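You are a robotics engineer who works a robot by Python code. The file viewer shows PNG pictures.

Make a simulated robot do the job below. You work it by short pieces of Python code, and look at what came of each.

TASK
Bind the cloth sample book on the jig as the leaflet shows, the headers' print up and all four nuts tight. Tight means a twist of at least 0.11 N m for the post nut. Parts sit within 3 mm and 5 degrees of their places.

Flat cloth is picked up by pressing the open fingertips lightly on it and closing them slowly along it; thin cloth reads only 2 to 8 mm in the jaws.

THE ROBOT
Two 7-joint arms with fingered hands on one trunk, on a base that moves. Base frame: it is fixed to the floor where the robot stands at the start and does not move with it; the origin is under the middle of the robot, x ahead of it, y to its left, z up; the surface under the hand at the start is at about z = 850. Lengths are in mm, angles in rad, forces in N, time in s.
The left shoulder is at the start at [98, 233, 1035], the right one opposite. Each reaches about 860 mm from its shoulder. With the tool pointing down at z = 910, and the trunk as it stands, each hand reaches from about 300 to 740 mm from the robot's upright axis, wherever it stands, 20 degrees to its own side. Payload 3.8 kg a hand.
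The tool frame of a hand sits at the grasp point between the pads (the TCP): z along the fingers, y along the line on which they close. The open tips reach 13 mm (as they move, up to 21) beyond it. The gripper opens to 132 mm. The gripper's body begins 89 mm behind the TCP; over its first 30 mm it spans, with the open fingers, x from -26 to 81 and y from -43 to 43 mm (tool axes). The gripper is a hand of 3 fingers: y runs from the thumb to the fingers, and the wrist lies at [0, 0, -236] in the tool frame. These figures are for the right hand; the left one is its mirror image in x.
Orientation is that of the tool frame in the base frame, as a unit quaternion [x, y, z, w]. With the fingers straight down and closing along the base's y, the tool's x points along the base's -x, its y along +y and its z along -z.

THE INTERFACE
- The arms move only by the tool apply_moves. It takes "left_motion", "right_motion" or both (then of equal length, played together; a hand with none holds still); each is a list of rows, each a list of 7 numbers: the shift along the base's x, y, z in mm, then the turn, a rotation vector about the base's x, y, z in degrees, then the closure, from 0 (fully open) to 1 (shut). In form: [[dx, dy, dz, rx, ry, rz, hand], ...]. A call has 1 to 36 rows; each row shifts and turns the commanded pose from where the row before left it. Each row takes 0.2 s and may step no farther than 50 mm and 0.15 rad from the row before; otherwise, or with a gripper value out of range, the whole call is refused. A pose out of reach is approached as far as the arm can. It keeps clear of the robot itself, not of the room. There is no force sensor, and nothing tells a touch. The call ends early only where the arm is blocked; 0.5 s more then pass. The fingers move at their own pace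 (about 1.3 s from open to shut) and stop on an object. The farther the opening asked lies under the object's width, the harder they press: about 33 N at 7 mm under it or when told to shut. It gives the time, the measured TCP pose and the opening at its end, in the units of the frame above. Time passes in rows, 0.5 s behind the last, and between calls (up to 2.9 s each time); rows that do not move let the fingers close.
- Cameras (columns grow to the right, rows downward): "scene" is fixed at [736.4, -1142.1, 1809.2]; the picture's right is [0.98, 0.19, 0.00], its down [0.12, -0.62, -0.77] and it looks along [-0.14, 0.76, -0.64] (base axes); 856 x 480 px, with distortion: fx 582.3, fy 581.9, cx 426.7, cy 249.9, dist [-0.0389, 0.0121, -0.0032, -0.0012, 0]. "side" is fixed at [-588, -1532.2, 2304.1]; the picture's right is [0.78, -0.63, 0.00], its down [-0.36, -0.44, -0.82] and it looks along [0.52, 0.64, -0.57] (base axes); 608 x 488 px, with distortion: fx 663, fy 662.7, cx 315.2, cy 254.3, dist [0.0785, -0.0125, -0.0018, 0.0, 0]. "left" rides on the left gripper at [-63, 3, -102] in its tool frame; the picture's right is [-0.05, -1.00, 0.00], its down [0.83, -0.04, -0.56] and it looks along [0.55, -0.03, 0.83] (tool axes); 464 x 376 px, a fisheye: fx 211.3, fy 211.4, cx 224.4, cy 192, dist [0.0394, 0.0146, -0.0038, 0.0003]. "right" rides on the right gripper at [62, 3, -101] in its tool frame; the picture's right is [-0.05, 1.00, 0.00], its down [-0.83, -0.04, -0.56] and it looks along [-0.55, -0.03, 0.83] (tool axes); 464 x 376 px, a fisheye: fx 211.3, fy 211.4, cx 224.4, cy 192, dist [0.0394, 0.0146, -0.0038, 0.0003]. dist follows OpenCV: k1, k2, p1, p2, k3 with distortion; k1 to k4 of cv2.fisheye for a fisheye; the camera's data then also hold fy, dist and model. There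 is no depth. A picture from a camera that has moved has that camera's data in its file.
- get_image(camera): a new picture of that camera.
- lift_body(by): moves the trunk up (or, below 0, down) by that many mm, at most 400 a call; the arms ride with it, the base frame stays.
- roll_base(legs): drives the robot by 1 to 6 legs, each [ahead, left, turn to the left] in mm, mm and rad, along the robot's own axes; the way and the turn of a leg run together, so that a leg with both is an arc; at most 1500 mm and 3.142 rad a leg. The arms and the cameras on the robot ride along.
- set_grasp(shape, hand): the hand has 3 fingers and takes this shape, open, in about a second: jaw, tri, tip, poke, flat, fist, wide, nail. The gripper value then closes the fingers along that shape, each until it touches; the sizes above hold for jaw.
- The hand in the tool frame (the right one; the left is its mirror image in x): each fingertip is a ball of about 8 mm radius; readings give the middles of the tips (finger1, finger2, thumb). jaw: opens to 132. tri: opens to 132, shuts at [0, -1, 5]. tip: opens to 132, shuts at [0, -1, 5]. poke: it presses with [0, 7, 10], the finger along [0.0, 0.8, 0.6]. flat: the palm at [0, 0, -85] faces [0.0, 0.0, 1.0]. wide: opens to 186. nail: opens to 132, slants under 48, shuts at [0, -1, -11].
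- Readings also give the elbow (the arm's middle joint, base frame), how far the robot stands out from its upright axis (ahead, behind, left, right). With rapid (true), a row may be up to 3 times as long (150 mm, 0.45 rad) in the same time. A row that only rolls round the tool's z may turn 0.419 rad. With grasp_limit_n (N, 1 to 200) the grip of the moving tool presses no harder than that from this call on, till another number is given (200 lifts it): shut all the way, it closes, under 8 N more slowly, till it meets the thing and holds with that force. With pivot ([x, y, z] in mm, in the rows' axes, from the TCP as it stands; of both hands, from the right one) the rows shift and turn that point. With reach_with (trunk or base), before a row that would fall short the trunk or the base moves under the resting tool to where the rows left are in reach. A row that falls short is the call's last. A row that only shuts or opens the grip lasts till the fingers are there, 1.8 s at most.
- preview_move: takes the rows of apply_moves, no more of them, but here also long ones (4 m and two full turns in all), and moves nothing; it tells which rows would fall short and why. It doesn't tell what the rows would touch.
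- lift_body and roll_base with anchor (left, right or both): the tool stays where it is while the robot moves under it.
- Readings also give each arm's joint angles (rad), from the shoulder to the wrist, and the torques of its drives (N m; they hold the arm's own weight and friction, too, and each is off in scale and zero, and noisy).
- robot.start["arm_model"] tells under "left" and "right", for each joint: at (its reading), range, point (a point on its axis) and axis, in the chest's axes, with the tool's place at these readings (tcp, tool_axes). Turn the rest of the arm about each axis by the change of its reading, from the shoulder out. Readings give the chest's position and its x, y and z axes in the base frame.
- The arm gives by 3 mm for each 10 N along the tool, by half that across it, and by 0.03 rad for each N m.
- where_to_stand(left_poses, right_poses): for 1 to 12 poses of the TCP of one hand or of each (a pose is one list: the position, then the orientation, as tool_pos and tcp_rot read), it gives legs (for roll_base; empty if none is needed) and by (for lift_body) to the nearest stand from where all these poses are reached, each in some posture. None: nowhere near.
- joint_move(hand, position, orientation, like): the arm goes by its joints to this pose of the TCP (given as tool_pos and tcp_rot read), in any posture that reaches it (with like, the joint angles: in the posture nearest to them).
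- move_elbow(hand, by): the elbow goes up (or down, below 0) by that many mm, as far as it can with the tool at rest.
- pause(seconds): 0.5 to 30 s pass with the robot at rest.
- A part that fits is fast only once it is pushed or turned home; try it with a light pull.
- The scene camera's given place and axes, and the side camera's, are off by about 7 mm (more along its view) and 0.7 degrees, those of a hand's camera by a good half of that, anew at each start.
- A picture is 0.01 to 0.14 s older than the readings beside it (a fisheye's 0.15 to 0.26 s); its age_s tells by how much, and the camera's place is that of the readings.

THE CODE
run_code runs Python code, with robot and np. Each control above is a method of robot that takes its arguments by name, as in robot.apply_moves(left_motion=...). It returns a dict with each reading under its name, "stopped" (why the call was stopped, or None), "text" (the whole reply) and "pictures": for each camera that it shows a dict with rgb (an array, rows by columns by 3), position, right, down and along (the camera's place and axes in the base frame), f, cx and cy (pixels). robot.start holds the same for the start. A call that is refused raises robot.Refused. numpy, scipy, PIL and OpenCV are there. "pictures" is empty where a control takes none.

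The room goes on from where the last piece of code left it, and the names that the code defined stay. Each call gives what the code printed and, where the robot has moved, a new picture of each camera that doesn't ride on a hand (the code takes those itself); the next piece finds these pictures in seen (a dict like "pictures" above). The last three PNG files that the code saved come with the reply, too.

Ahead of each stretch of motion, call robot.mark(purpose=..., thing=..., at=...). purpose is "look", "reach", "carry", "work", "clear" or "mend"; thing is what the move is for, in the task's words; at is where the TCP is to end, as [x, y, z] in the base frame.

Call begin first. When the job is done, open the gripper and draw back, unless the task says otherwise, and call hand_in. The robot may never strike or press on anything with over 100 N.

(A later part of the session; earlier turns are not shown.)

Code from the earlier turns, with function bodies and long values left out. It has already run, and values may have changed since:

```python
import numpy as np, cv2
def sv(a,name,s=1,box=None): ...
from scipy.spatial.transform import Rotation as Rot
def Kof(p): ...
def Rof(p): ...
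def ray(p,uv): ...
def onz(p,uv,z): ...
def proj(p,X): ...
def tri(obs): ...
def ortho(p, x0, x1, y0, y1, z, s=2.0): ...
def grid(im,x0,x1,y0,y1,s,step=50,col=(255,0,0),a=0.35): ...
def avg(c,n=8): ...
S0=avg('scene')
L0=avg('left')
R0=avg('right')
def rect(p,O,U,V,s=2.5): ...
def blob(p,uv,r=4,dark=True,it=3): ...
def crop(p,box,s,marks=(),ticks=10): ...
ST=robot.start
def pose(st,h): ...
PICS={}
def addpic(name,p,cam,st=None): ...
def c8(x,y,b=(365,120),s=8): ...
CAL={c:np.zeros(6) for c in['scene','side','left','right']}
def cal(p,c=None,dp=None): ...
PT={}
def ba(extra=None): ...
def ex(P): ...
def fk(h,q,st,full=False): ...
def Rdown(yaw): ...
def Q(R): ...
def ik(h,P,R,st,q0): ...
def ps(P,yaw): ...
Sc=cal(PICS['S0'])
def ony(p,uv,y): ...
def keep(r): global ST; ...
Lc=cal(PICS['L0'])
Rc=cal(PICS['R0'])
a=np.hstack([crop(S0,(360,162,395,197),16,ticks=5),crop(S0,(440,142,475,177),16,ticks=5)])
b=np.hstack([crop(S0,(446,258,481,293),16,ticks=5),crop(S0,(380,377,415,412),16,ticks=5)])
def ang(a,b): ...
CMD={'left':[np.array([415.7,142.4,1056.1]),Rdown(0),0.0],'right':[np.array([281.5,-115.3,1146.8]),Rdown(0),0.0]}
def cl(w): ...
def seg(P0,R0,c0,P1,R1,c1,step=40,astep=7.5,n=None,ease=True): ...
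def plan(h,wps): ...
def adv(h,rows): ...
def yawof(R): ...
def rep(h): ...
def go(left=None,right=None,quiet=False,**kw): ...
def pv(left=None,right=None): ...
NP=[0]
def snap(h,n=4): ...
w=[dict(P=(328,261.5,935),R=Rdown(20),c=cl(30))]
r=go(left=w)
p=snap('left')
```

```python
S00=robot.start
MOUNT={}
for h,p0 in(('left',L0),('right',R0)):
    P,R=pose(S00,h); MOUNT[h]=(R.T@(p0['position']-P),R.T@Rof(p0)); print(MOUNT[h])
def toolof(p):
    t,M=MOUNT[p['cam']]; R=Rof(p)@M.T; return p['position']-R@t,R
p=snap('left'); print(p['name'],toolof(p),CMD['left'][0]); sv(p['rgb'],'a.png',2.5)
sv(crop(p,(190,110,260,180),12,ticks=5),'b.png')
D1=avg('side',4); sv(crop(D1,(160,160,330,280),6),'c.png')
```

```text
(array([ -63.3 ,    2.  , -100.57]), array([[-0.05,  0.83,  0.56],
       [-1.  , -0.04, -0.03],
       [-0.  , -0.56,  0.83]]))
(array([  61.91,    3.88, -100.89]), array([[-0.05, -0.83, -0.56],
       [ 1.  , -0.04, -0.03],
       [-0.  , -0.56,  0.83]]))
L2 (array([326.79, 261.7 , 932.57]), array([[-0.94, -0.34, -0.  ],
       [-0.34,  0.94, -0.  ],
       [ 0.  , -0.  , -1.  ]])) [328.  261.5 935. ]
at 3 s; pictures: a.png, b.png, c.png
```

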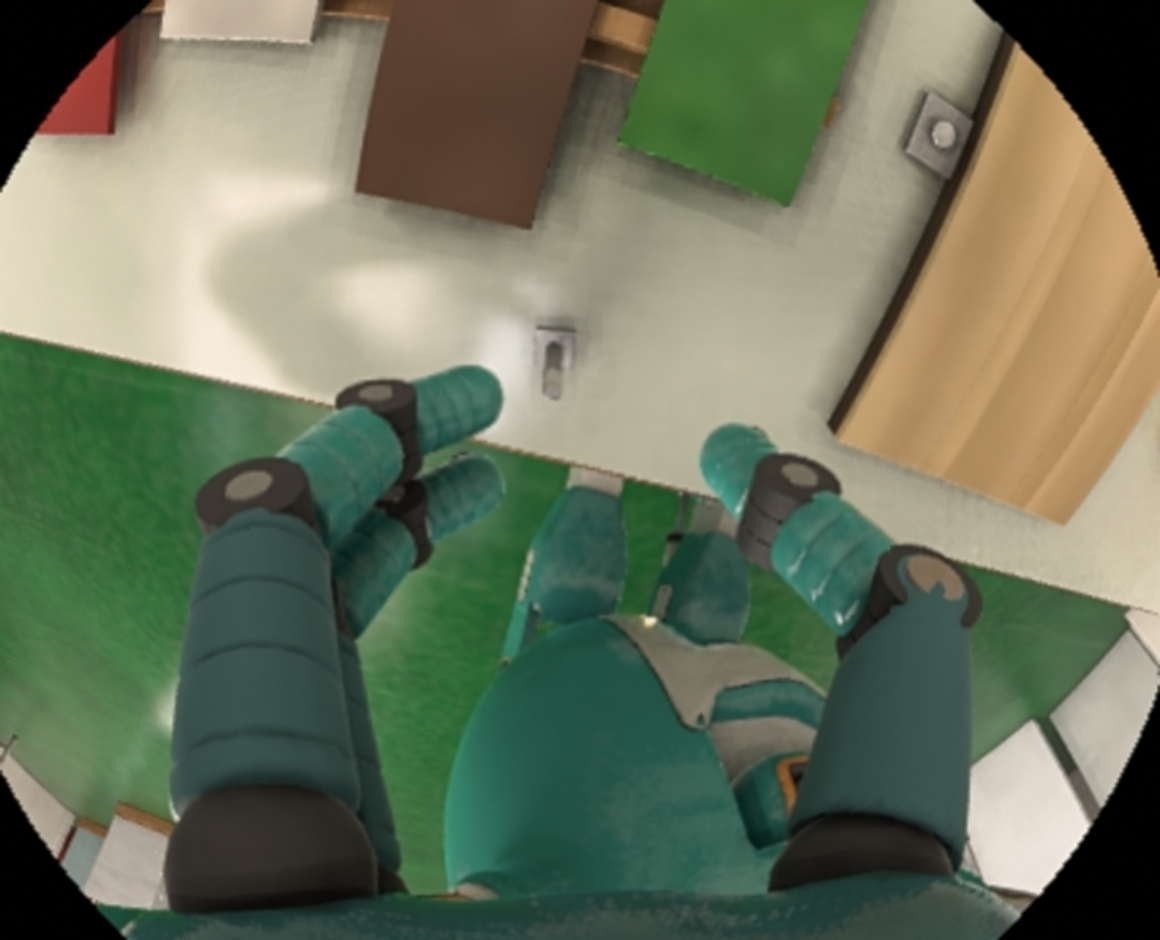

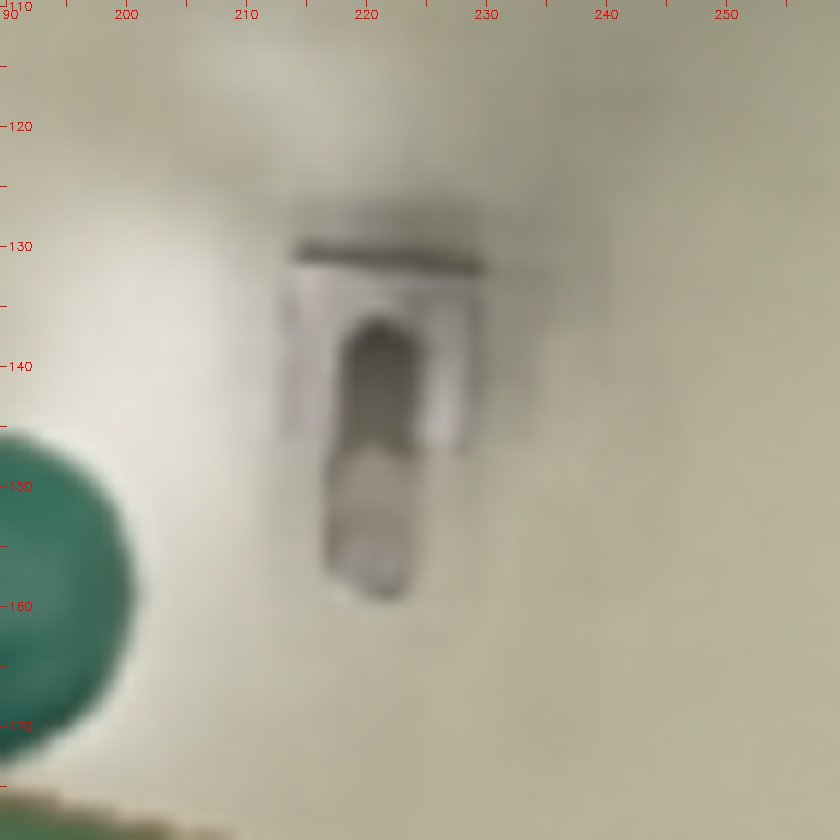

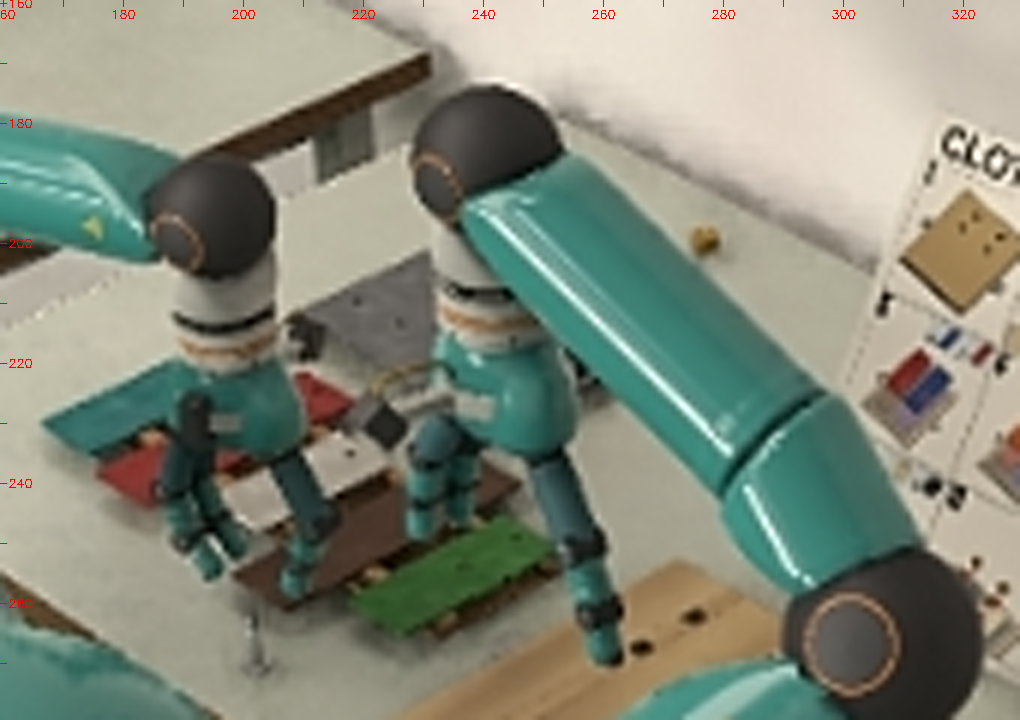

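```python
def totool(p,uv,z,c=True):
    q=cal(p) if c else p
    P,R=toolof(p); d=R.T@ray(q,uv)[0]; o=R.T@(q['position']-P)
    return o+d*(z-o[2])/d[2]
print(totool(p,(188.5,158),5),totool(p,(293,183.5),4),totool(p,(191,193),5))
print(totool(p,(188.5,158),5,False),totool(p,(293,183.5),4,False),totool(p,(191,193),5,False))
q=cal(p); print(onz(q,[(221.3,139.3),(214.3,131.6),(229.7,132.9),(228.5,147),(213,145.8)],853),onz(q,[(220.3,156.5)],892))
r=go(left=[dict(d=(0,0,-15),c=cl(10),n=3,ease=False)])
r=keep(robot.pause(seconds=0.5)); rep('left')
p=snap('left'); print(p['name'],toolof(p)[0]); sv(p['rgb'],'a.png',2.5)
```

```text
[-16.59  19.61   5.  ] [ -4.75 -38.73   4.  ] [ 5.55 19.    5.  ]
[-13.88  19.18   5.  ] [ -1.26 -42.47   4.  ] [ 9.44 18.5   5.  ]
[[326.51 264.78 853.  ]
 [330.7  272.99 853.  ]
 [334.73 260.41 853.  ]
 [322.31 256.16 853.  ]
 [318.06 269.19 853.  ]] [[327.62 265.28 892.  ]]
left t 4.0 pos [329.7 260.4 917. ] err [ 1.7 -1.1 -3. ] rot err [-0.17  0.32  0.04] yaw 20.0 w 12.1 tips [[-11.9, 12.3, 5.0], [11.8, 13.3, 4.8], [-0.4, -15.0, 4.0]] q [2.1, 1.792, -1.093, 2.461, -1.079, 1.627, -0.023] tau [4.85, 2.78, 2.67, -3.25, 0.03, 0.02, 0.06] stop None
left t 4.5 pos [329.8 260.3 917.2] err [ 1.8 -1.2 -2.8] rot err [-0.17  0.32  0.04] yaw 20.0 w 10.7 tips [[-12.2, 11.6, 4.7], [12.5, 11.6, 5.3], [-0.1, -14.1, 4.4]] q [2.1, 1.792, -1.093, 2.461, -1.079, 1.627, -0.023] tau [4.68, 2.19, 2.55, -3.68, -0.02, 0.0, 0.0] stop None
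L3 [327.78 260.19 918.72]
at 5 s; pictures: scene, side, a.png
```

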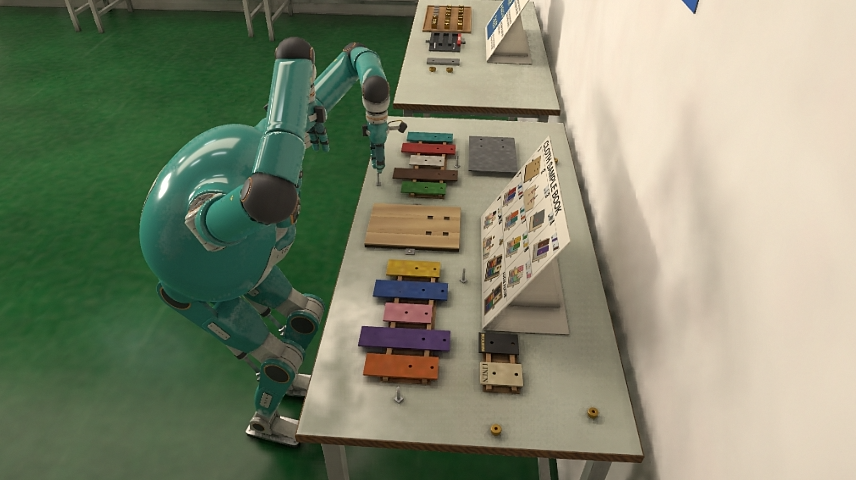

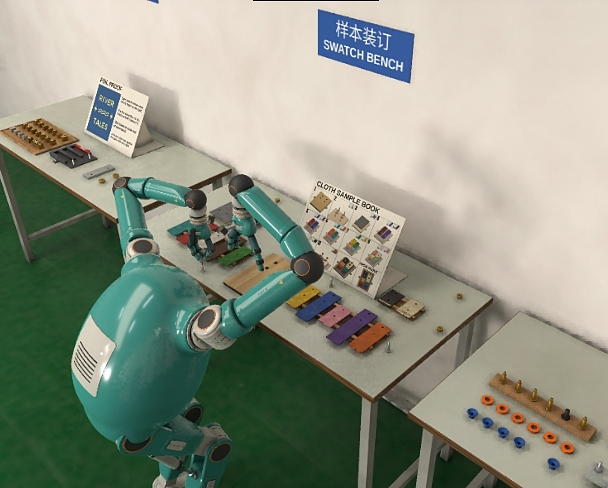

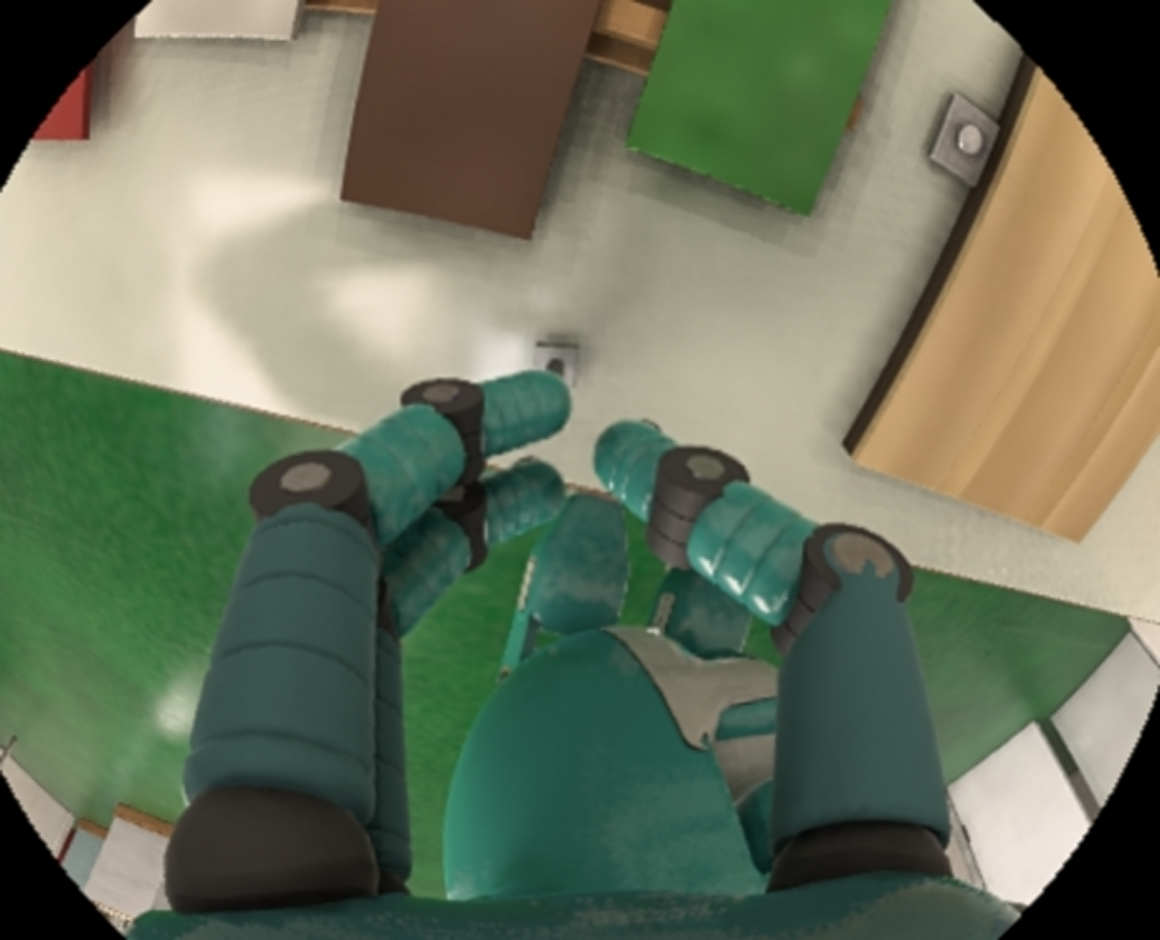

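```python
def circ(q,C,r,n=40):
    d=C-q['position']; D=np.linalg.norm(d); d=d/D
    a=np.cross(d,[0.3,0.2,1]);a/=np.linalg.norm(a);b=np.cross(d,a)
    t=np.linspace(0,2*np.pi,n); rr=r/np.sqrt(1-(r/D)**2)
    return proj(q,C+rr*(np.outer(np.cos(t),a)+np.outer(np.sin(t),b)))
def draw(im,box,s,pts,col=(255,0,0),closed=False):
    P=((np.array(pts)-np.array(box[:2])+.5)*s-.5)
    cv2.polylines(im,[np.round(P*16).astype(np.int32)],closed,col,1,cv2.LINE_AA,4)
p=PICS['L3']; box=(170,125,300,225); im=crop(p,box,9)
P,R=p['tp'],p['tR']
print(R.T@(p['position']-P),R.T@Rof(p))
for nm in['L0','L1','L2','L3']:
    a=PICS[nm]; print(nm,a['position'],a['tp'],a['tR'].T@(a['position']-a['tp']),Rot.from_matrix(a['tR'].T@Rof(a)).as_rotvec(degrees=True))
for t in [(-12,11.6,5),(12,11.6,5),(0,-14.2,4)]:
    draw(im,box,9,circ(p,P+R@np.array(t),8)); draw(im,box,9,circ(cal(p),P+R@np.array(t),8),(255,255,0))
sv(im,'a.png')
p=PICS['L0'];P,R=p['tp'],p['tR']; o=[]
for box in [(70,135,140,205),(320,160,390,230)]:
    im=crop(p,box,9)
    for t in [(-12,74,5),(12,74,5),(0,-75,4)]:
        draw(im,box,9,circ(p,P+R@np.array(t),8)); draw(im,box,9,circ(cal(p),P+R@np.array(t),8),(255,255,0))
    o.append(im)
sv(np.hstack(o),'b.png')
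S1=avg('scene',4); sv(crop(S1,(350,105,415,195),12),'c.png')
```

```text
[ -60.71    2.65 -102.48] [[-0.05  0.83  0.55]
 [-1.   -0.04 -0.03]
 [-0.   -0.55  0.83]]
L0 [ 478.8  144.4 1156.8] [ 415.7  142.4 1056.1] [ -63.3     2.   -100.57] [-26.04  27.49 -89.98]
L1 [ 385.6  285.4 1033.1] [328.5 260.1 930.7] [ -61.63    3.91 -102.82] [-25.84  27.16 -90.03]
L2 [ 385.6  285.4 1033.1] [328.5 260.1 930.7] [ -61.63    3.91 -102.82] [-25.84  27.16 -90.03]
L3 [ 386.5  283.9 1019.3] [329.8 260.3 917.2] [ -60.71    2.65 -102.48] [-25.74  27.23 -90.1 ]
at 5 s; pictures: a.png, b.png, c.png
```

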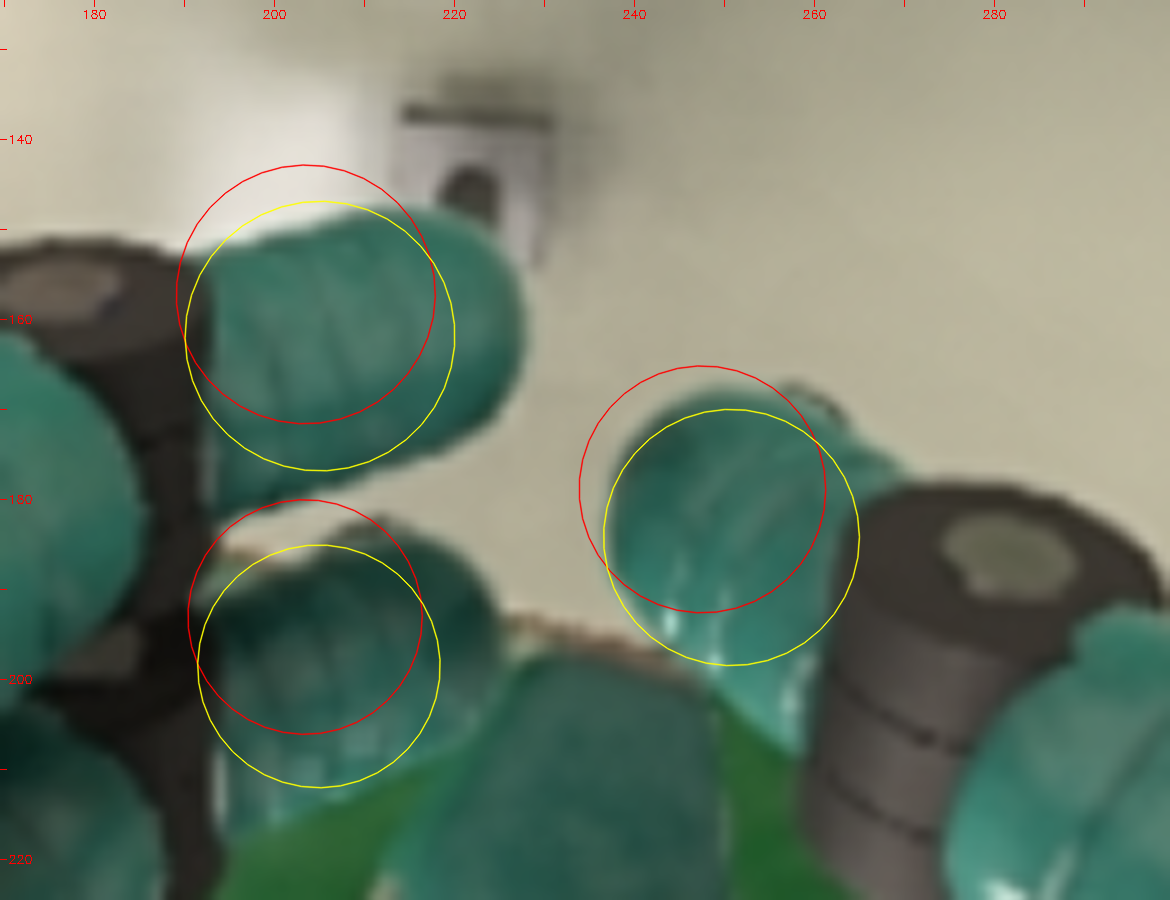

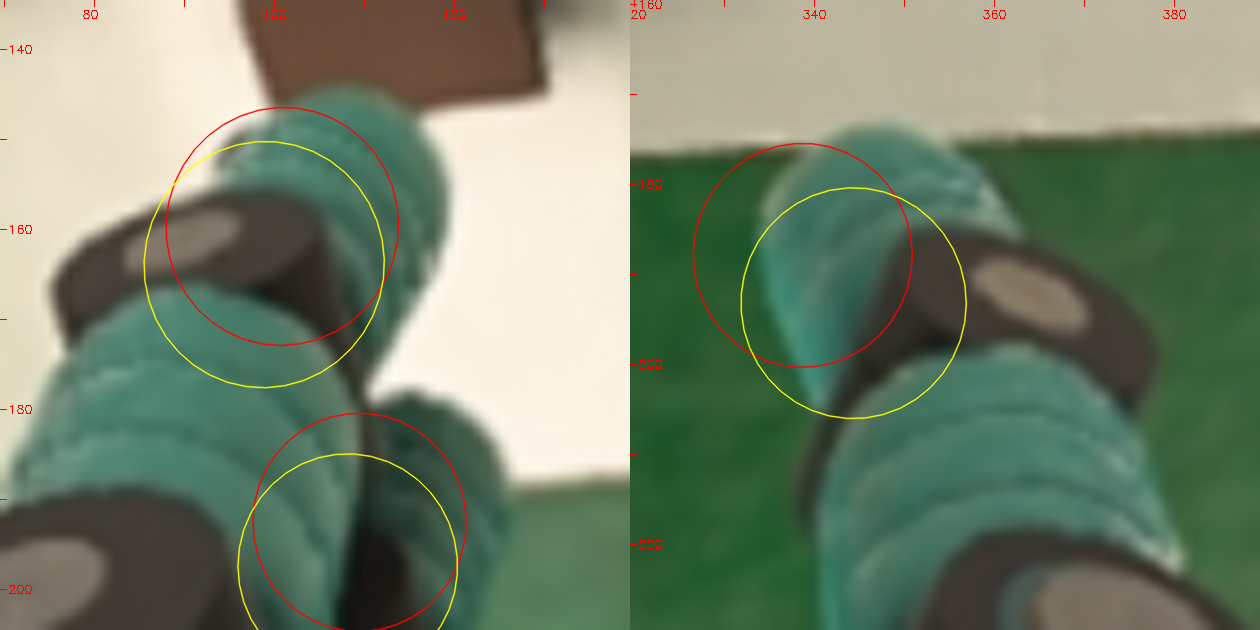

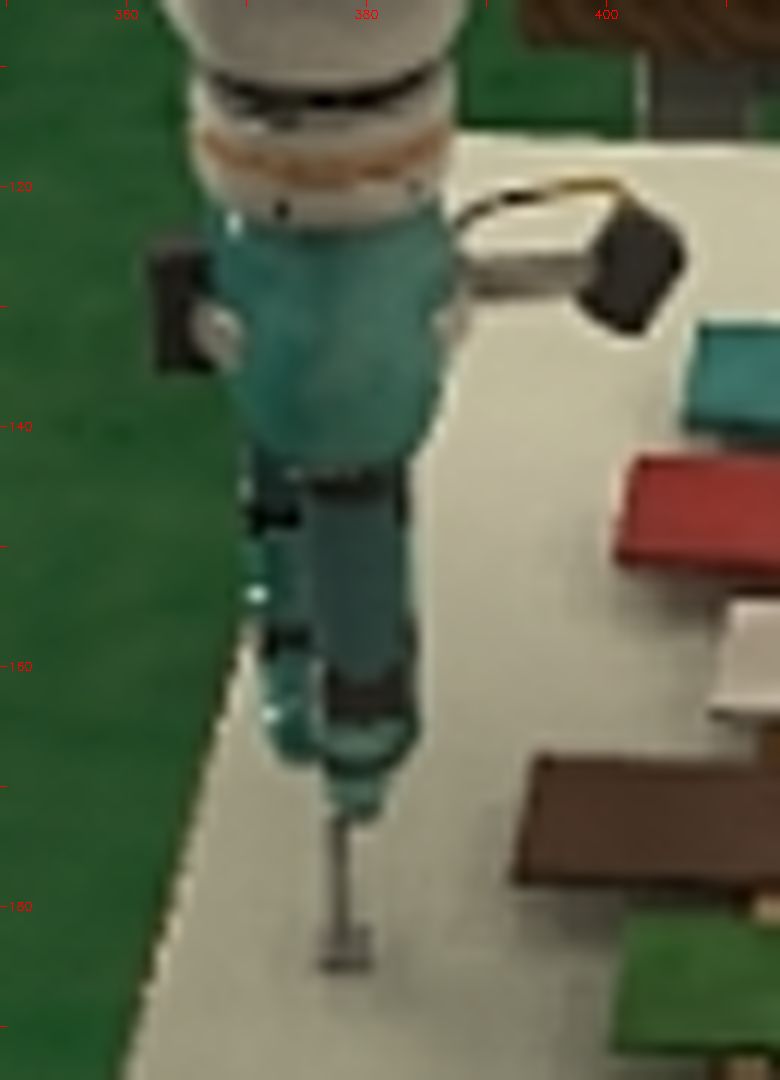

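```python
def Rp(yaw,pitch):  # tool down, then fingers pitched toward the heading 'yaw'
    return Rot.from_euler('z',yaw,degrees=True).as_matrix()@Rot.from_euler('y',-pitch,degrees=True).as_matrix()@Rdown(0)
print(Rp(7,45))
w=[dict(P=(630,-80,1085),R=Rp(7,45),step=45)]
pv(right=w+[dict(P=(632,-105,935),R=Rdown(-38))])
robot.mark(purpose='look',thing='leaflet',at=[630,-80,1085])
r=go(right=w)
p=snap('right',6); print(p['name']); sv(p['rgb'][::-1,::-1],'a.png',2.5)
```

```text
[[-0.7  -0.12  0.7 ]
 [-0.09  0.99  0.09]
 [-0.71  0.   -0.71]]
19 every row is in reach
right fingertips at the last pose, as now bent (base frame): [[668.0, -40.0, 930.0], [687.0, -55.0, 930.0], [586.0, -165.0, 931.0]]
right t 6.8 pos [ 628.2  -80.6 1084. ] err [-1.8 -0.6 -1. ] rot err [-0.08 -0.02 -0.21] yaw 6.8 w 132.0 tips [[11.4, 73.5, 4.2], [-11.9, 72.9, 5.1], [1.1, -74.8, 4.3]] q [2.395, 1.058, -1.199, 1.745, 1.292, -1.503, -0.459] tau [14.1, 1.81, 5.66, -2.27, -0.65, 0.3, 0.07] stop None
R4
at 7 s; pictures: scene, side, a.png
```

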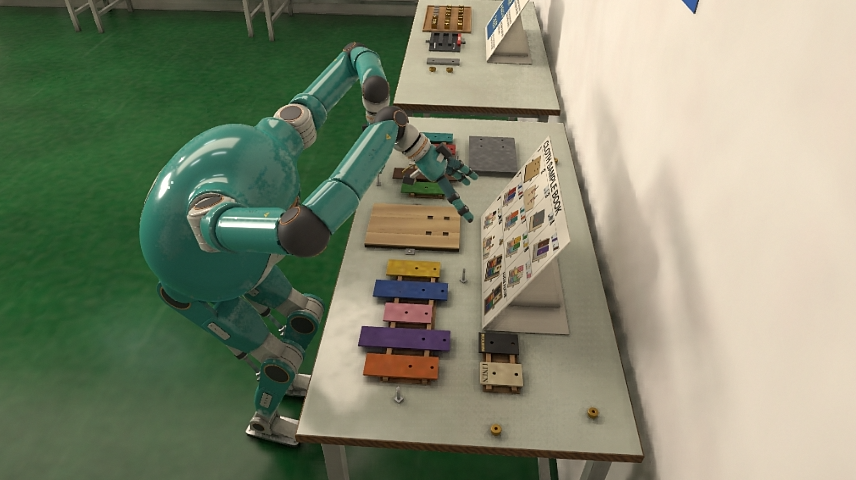

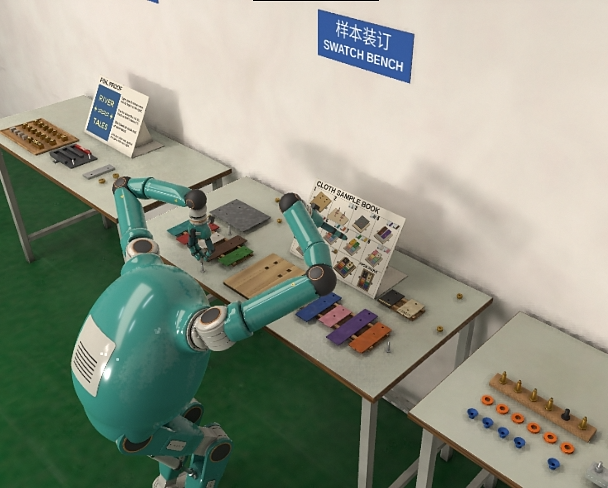

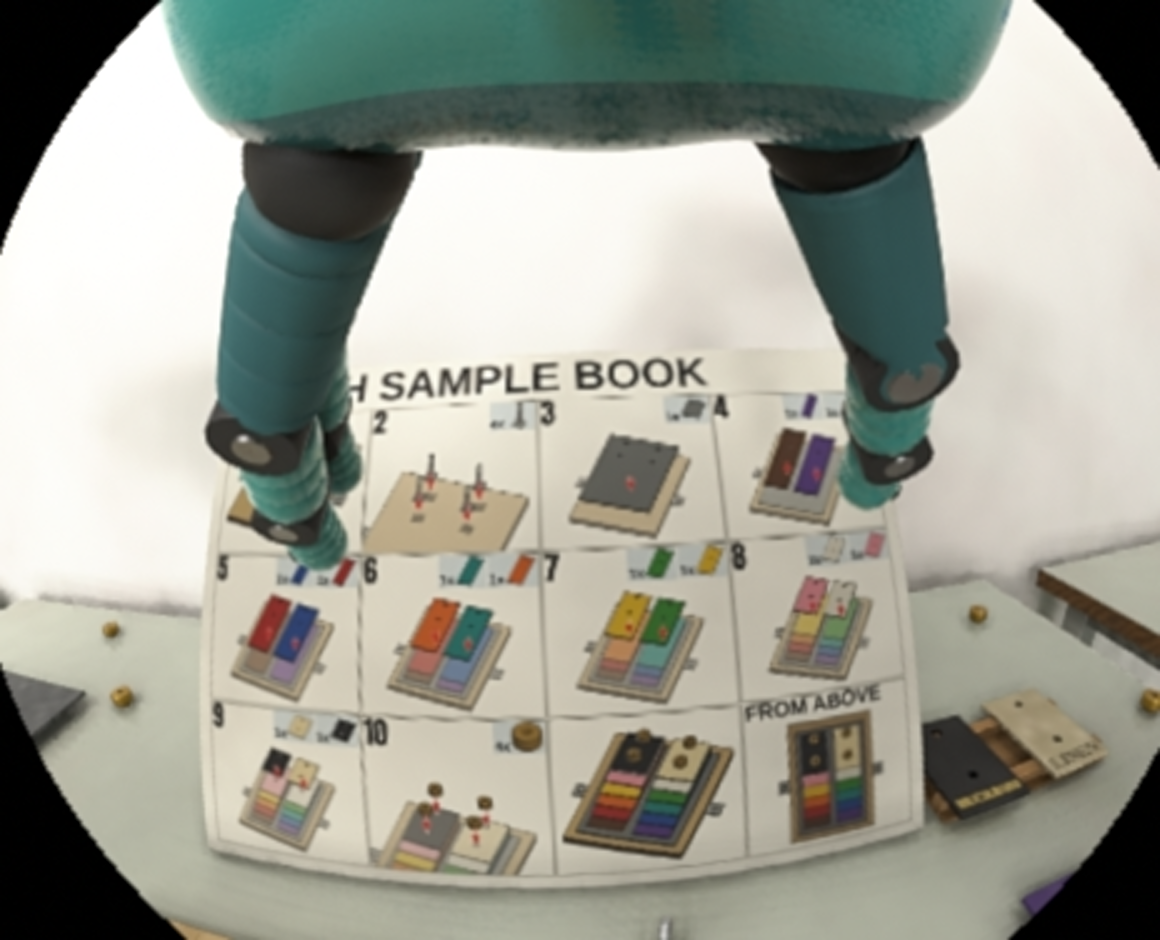

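```python
p=PICS['R4']; a=p['rgb'][::-1,::-1]
sv(a,'a.png',7,(140,150,350,285)); sv(a,'b.png',7,(80,275,290,355)); sv(a,'c.png',8,(290,265,450,345))
q=cal(p)
def fl(x,y): return (463-((x+.5)/2.5-.5),375-((y+.5)/2.5-.5))
for uv in [(110,629),(121,696),(977,613),(1151,701)]: print(onz(q,fl(*uv),855))
```

```text
[[852.94 513.55 855.  ]]
[[756.66 368.83 855.  ]]
[[ 950.21 -441.57  855.  ]]
[[ 762.4  -510.95  855.  ]]
at 7 s; pictures: a.png, b.png, c.png
```

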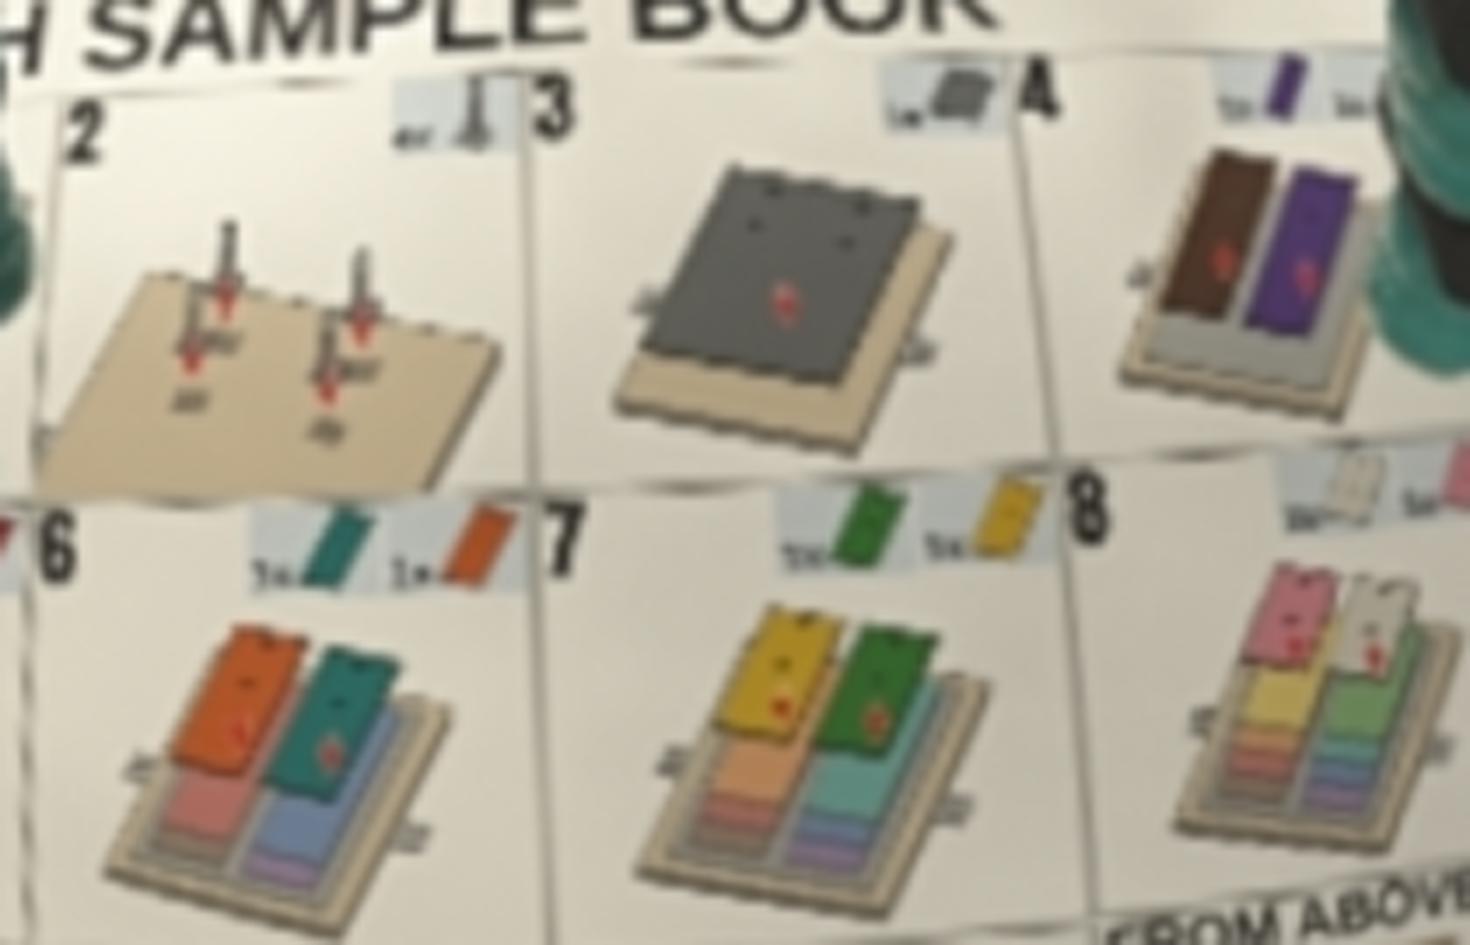

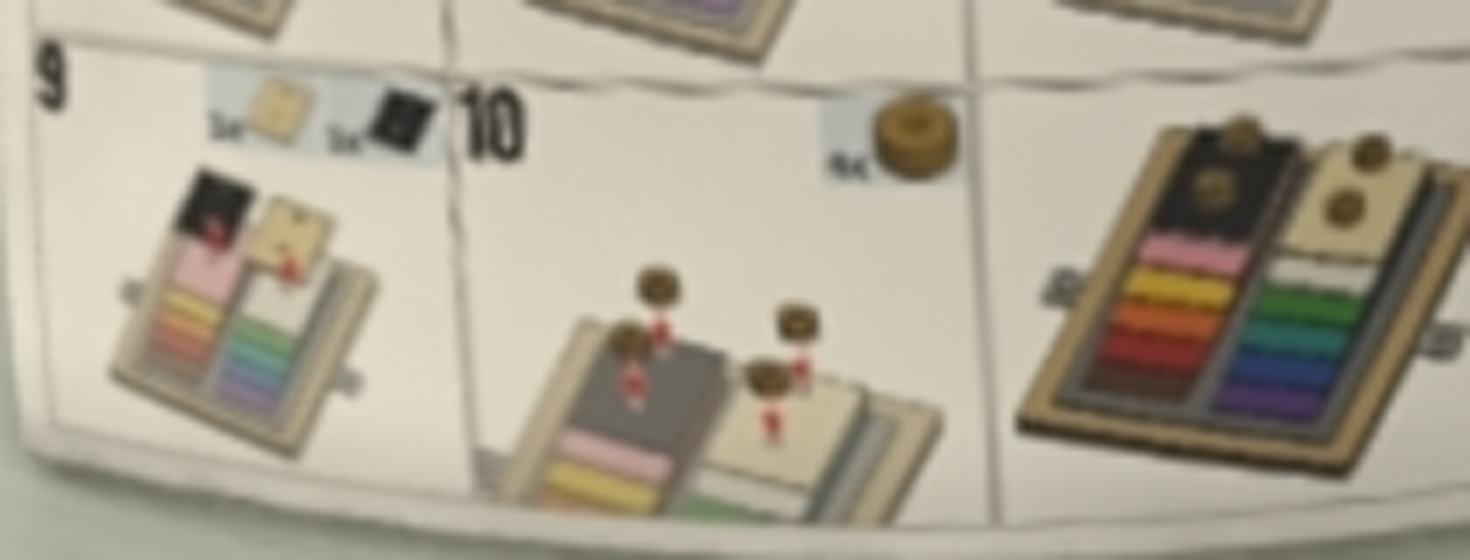

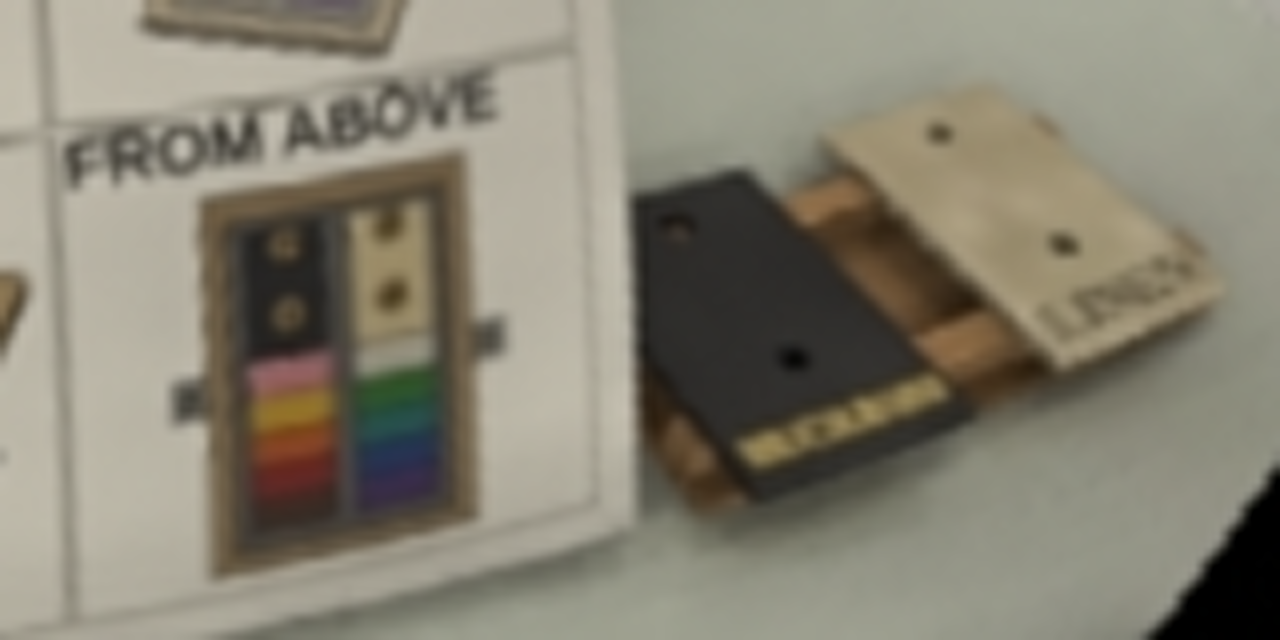

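```python
robot.mark(purpose='reach',thing='post',at=[632,-105,888])
r=go(right=[dict(P=(630,-103,935),R=Rdown(-38),c=cl(26))])
r=keep(robot.pause(seconds=0.6)); rep('right')
p=snap('right',4); print(p['name']); sv(p['rgb'],'a.png',2.5)
box=(170,110,300,225); im=crop(p,box,9)
P,R=p['tp'],p['tR']
for t in p['tips']:
    draw(im,box,9,circ(p,P+R@np.array(t),8))
sv(im,'b.png')
for nm in['R0','R4',p['name']]:
    a=PICS[nm]; print(nm,a['position'],a['tp'],a['tR'].T@(a['position']-a['tp']),Rot.from_matrix(a['tR'].T@Rof(a)).as_rotvec(degrees=True))
```

```text
right t 9.3 pos [ 630.6 -103.6  935.2] err [ 0.6 -0.6  0.2] rot err [-0.15 -0.07 -0.07] yaw -38.1 w 28.4 tips [[12.1, 18.7, 5.0], [-11.8, 18.2, 5.6], [0.3, -23.8, 3.0]] q [2.218, 0.766, -1.215, 1.063, 1.66, -1.806, -0.096] tau [18.22, 3.61, 4.71, -0.17, -0.1, -0.13, 0.07] stop None
right t 9.9 pos [ 630.6 -103.7  935.5] err [ 0.6 -0.7  0.5] rot err [-0.18 -0.18 -0.07] yaw -38.1 w 24.7 tips [[12.0, 20.3, 5.6], [-11.9, 21.7, 4.9], [-0.4, -21.8, 3.7]] q [2.22, 0.766, -1.215, 1.065, 1.658, -1.806, -0.096] tau [18.29, 4.25, 5.1, -0.19, 0.0, -0.05, 0.03] stop None
R5
R0 [ 219.6 -111.5 1247.7] [ 281.5 -115.3 1146.8] [  61.91    3.88 -100.89] [-25.98 -27.36  90.01]
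R4 [ 514.4  -90.3 1110.7] [ 628.2  -80.6 1084. ] [ 61.82   3.79 -99.6 ] [-25.96 -27.2   90.  ]
R5 [ 584.2  -62.9 1035.8] [ 630.6 -103.7  935.5] [  61.24    3.45 -100.57] [-25.8  -27.21  89.89]
at 10 s; pictures: scene, side, a.png, b.png
```

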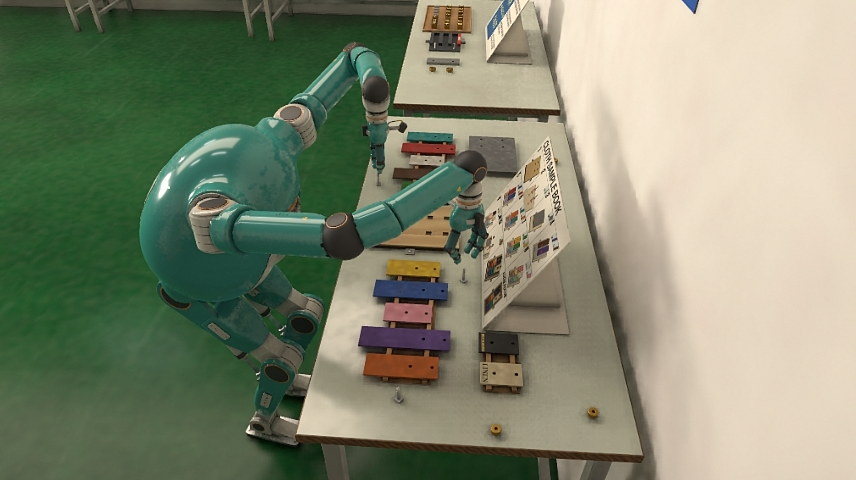

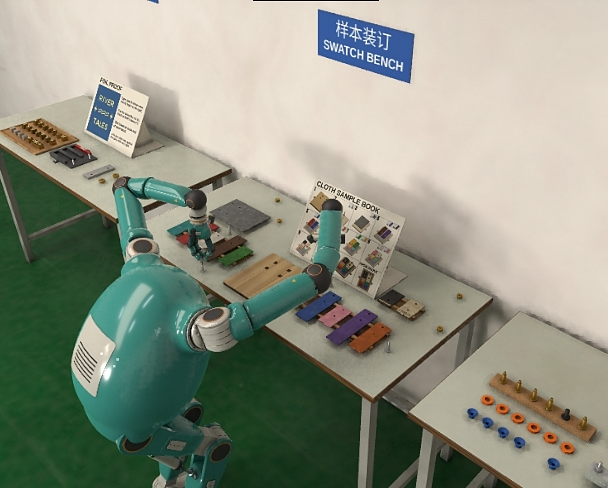

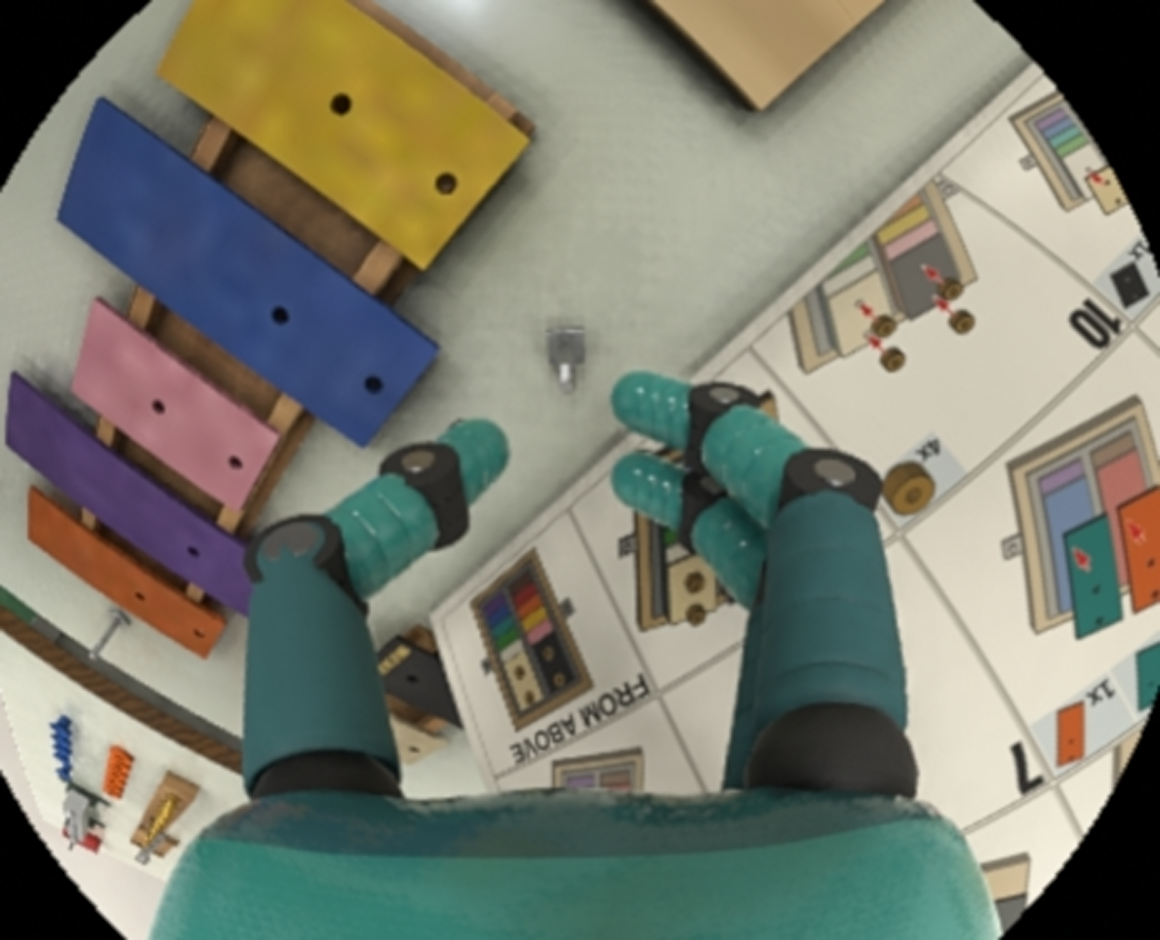

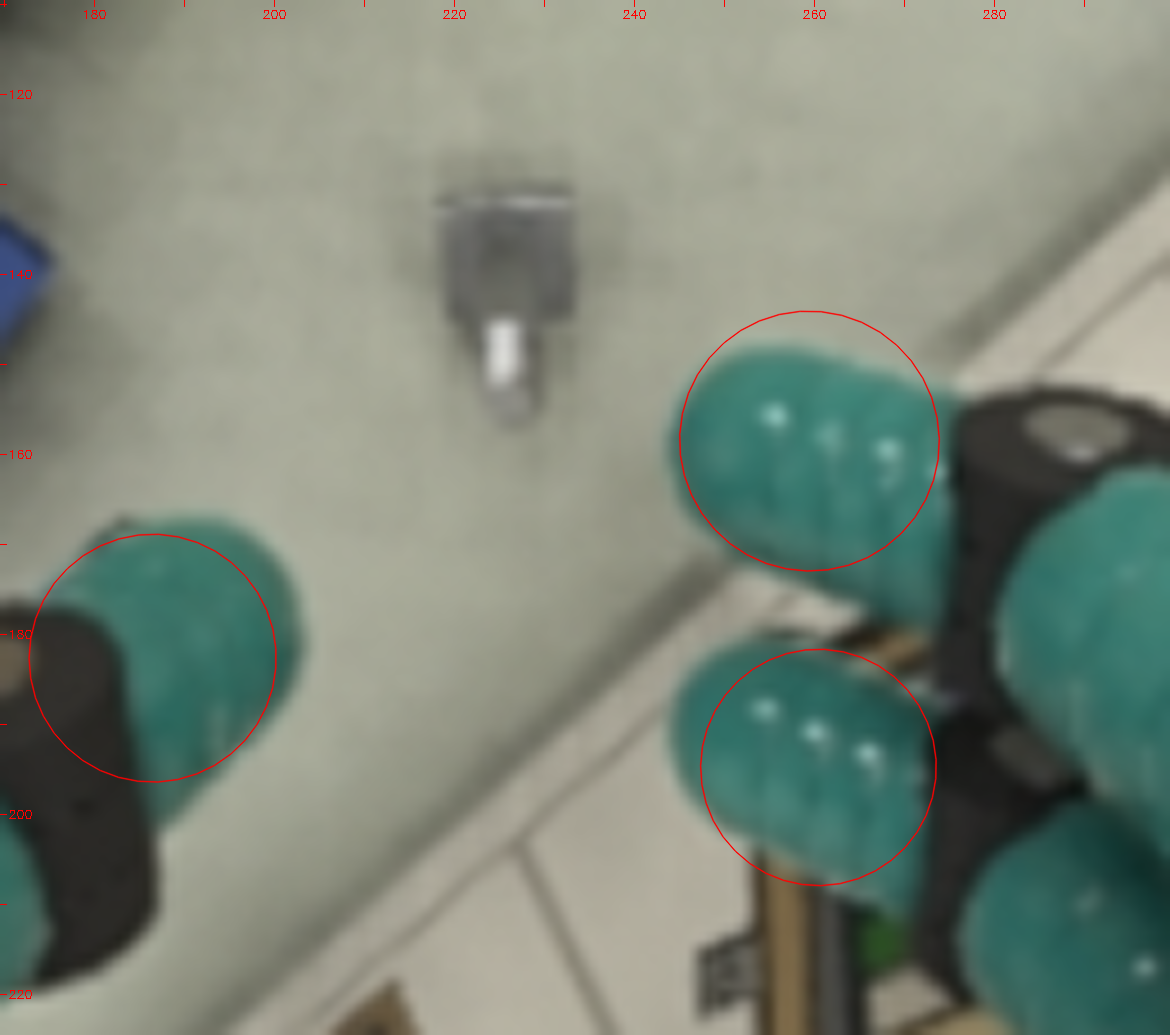

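```python
MN={'left':(np.array([-62,3,-101.5]),Rot.from_rotvec([-25.9,27.27,-90.02],degrees=True).as_matrix()),
    'right':(np.array([62,3,-101.]),Rot.from_rotvec([-25.9,-27.27,89.98],degrees=True).as_matrix())}
def camfrom(p,P,R,c):
    t,M=MN[p['cam']]; q=dict(p); Rc=R@M
    q['position']=P+R@t+Rc@c[:3]; Rc=Rc@Rot.from_rotvec(c[3:]).as_matrix()
    q['right'],q['down'],q['along']=Rc.T; return q
def toolof(p):
    t,M=MN[p['cam']]; R=Rof(p)@M.T; return p['position']-R@t,R
def prior(p):
    P1,R1=toolof(p); P2,R2=p['tp'],p['tR']
    return (P1+P2)/2, Rot.from_rotvec(Rot.from_matrix(R2@R1.T).as_rotvec()/2).as_matrix()@R1
def tpose(p,d=None):
    if 'pri' not in p: p['pri']=prior(p)
    d=p.get('d',np.zeros(6)) if d is None else d
    P,R=p['pri']; return P+d[:3],Rot.from_rotvec(d[3:]).as_matrix()@R
def C(p,c=None,d=None):
    c=CAL[p['cam']] if c is None else c
    if p['cam'] in('scene','side'): return cal(p,c)
    return camfrom(p,*tpose(p,d),c)
def toolcam(p): return camfrom(p,np.zeros(3),np.eye(3),CAL[p['cam']])
def autoobs(p,keys,rmm=3.6,tol=6,show=True):
    q=C(p); out=[]
    for k in keys:
        uv=proj(q,PT[k])[0]; D=np.linalg.norm(PT[k]-q['position']); r=rmm*p['f']/D*1.35+0.8
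        H,W=p['rgb'].shape[:2]
        if not(r+3<uv[0]<W-r-3 and r+3<uv[1]<H-r-3): continue
        g=cv2.GaussianBlur(p['rgb'].astype(np.float32).mean(2),(0,0),r/2.2)-cv2.GaussianBlur(p['rgb'].astype(np.float32).mean(2),(0,0),r*0.9)
        x0,y0=int(round(uv[0])),int(round(uv[1])); xs=slice(max(x0-tol,0),x0+tol+1); ys=slice(max(y0-tol,0),y0+tol+1)
        j,i=np.unravel_index(np.argmin(g[ys,xs]),g[ys,xs].shape)
        b,rad=blob(p,(xs.start+i,ys.start+j),r)
        if show: print(k,np.round(uv,1),'->',np.round(b,2),'rad mm %.2f'%(rad*D/p['f']))
        out.append((p['name'],k,b,0.3))
    return out
o=autoobs(PICS['R5'],['yellow_n','yellow_f','blue_n','blue_f','pink_n','pink_f','purple_n','orange_n','orange_f','black_n'])
o2=autoobs(PICS['R4'],['linen_n','linen_f','black_n'])
sv(crop(PICS['R5'],(0,0,330,310),3.5,[x[2] for x in o]),'a.png')
sv(np.vstack([crop(PICS['L2'],(0,0,464,220),3),crop(PICS['L3'],(0,0,464,220),3)]),'b.png')
sv(crop(PICS['L0'],(30,10,350,170),4.5),'c.png')
```

```text
yellow_n [136.   39.5] -> [135.96  41.33] rad mm 3.69
yellow_f [178.4  71.6] -> [177.95  72.91] rad mm 3.53
blue_n [111.5 124.9] -> [111.63 125.72] rad mm 3.12
blue_f [149.1 152.9] -> [148.95 153.37] rad mm 3.25
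pink_n [ 62.2 161.9] -> [ 62.92 162.21] rad mm 2.78
pink_f [ 93.1 184.6] -> [ 93.68 184.51] rad mm 2.65
purple_n [ 76.4 220.4] -> [ 76.83 220.18] rad mm 2.63
orange_n [ 55.2 238.3] -> [ 55.45 238.1 ] rad mm 2.46
orange_f [ 78.7 253.3] -> [ 80.58 258.13] rad mm 4.79
black_n [164.7 271.8] -> [164.38 271.05] rad mm 2.46
linen_n [37.4 77.6] -> [40.49 79.84] rad mm 3.30
linen_f [53.3 91.4] -> [55.97 93.68] rad mm 2.95
black_n [71.1 62.9] -> [74.25 65.63] rad mm 2.76
at 10 s; pictures: a.png, b.png, c.png
```

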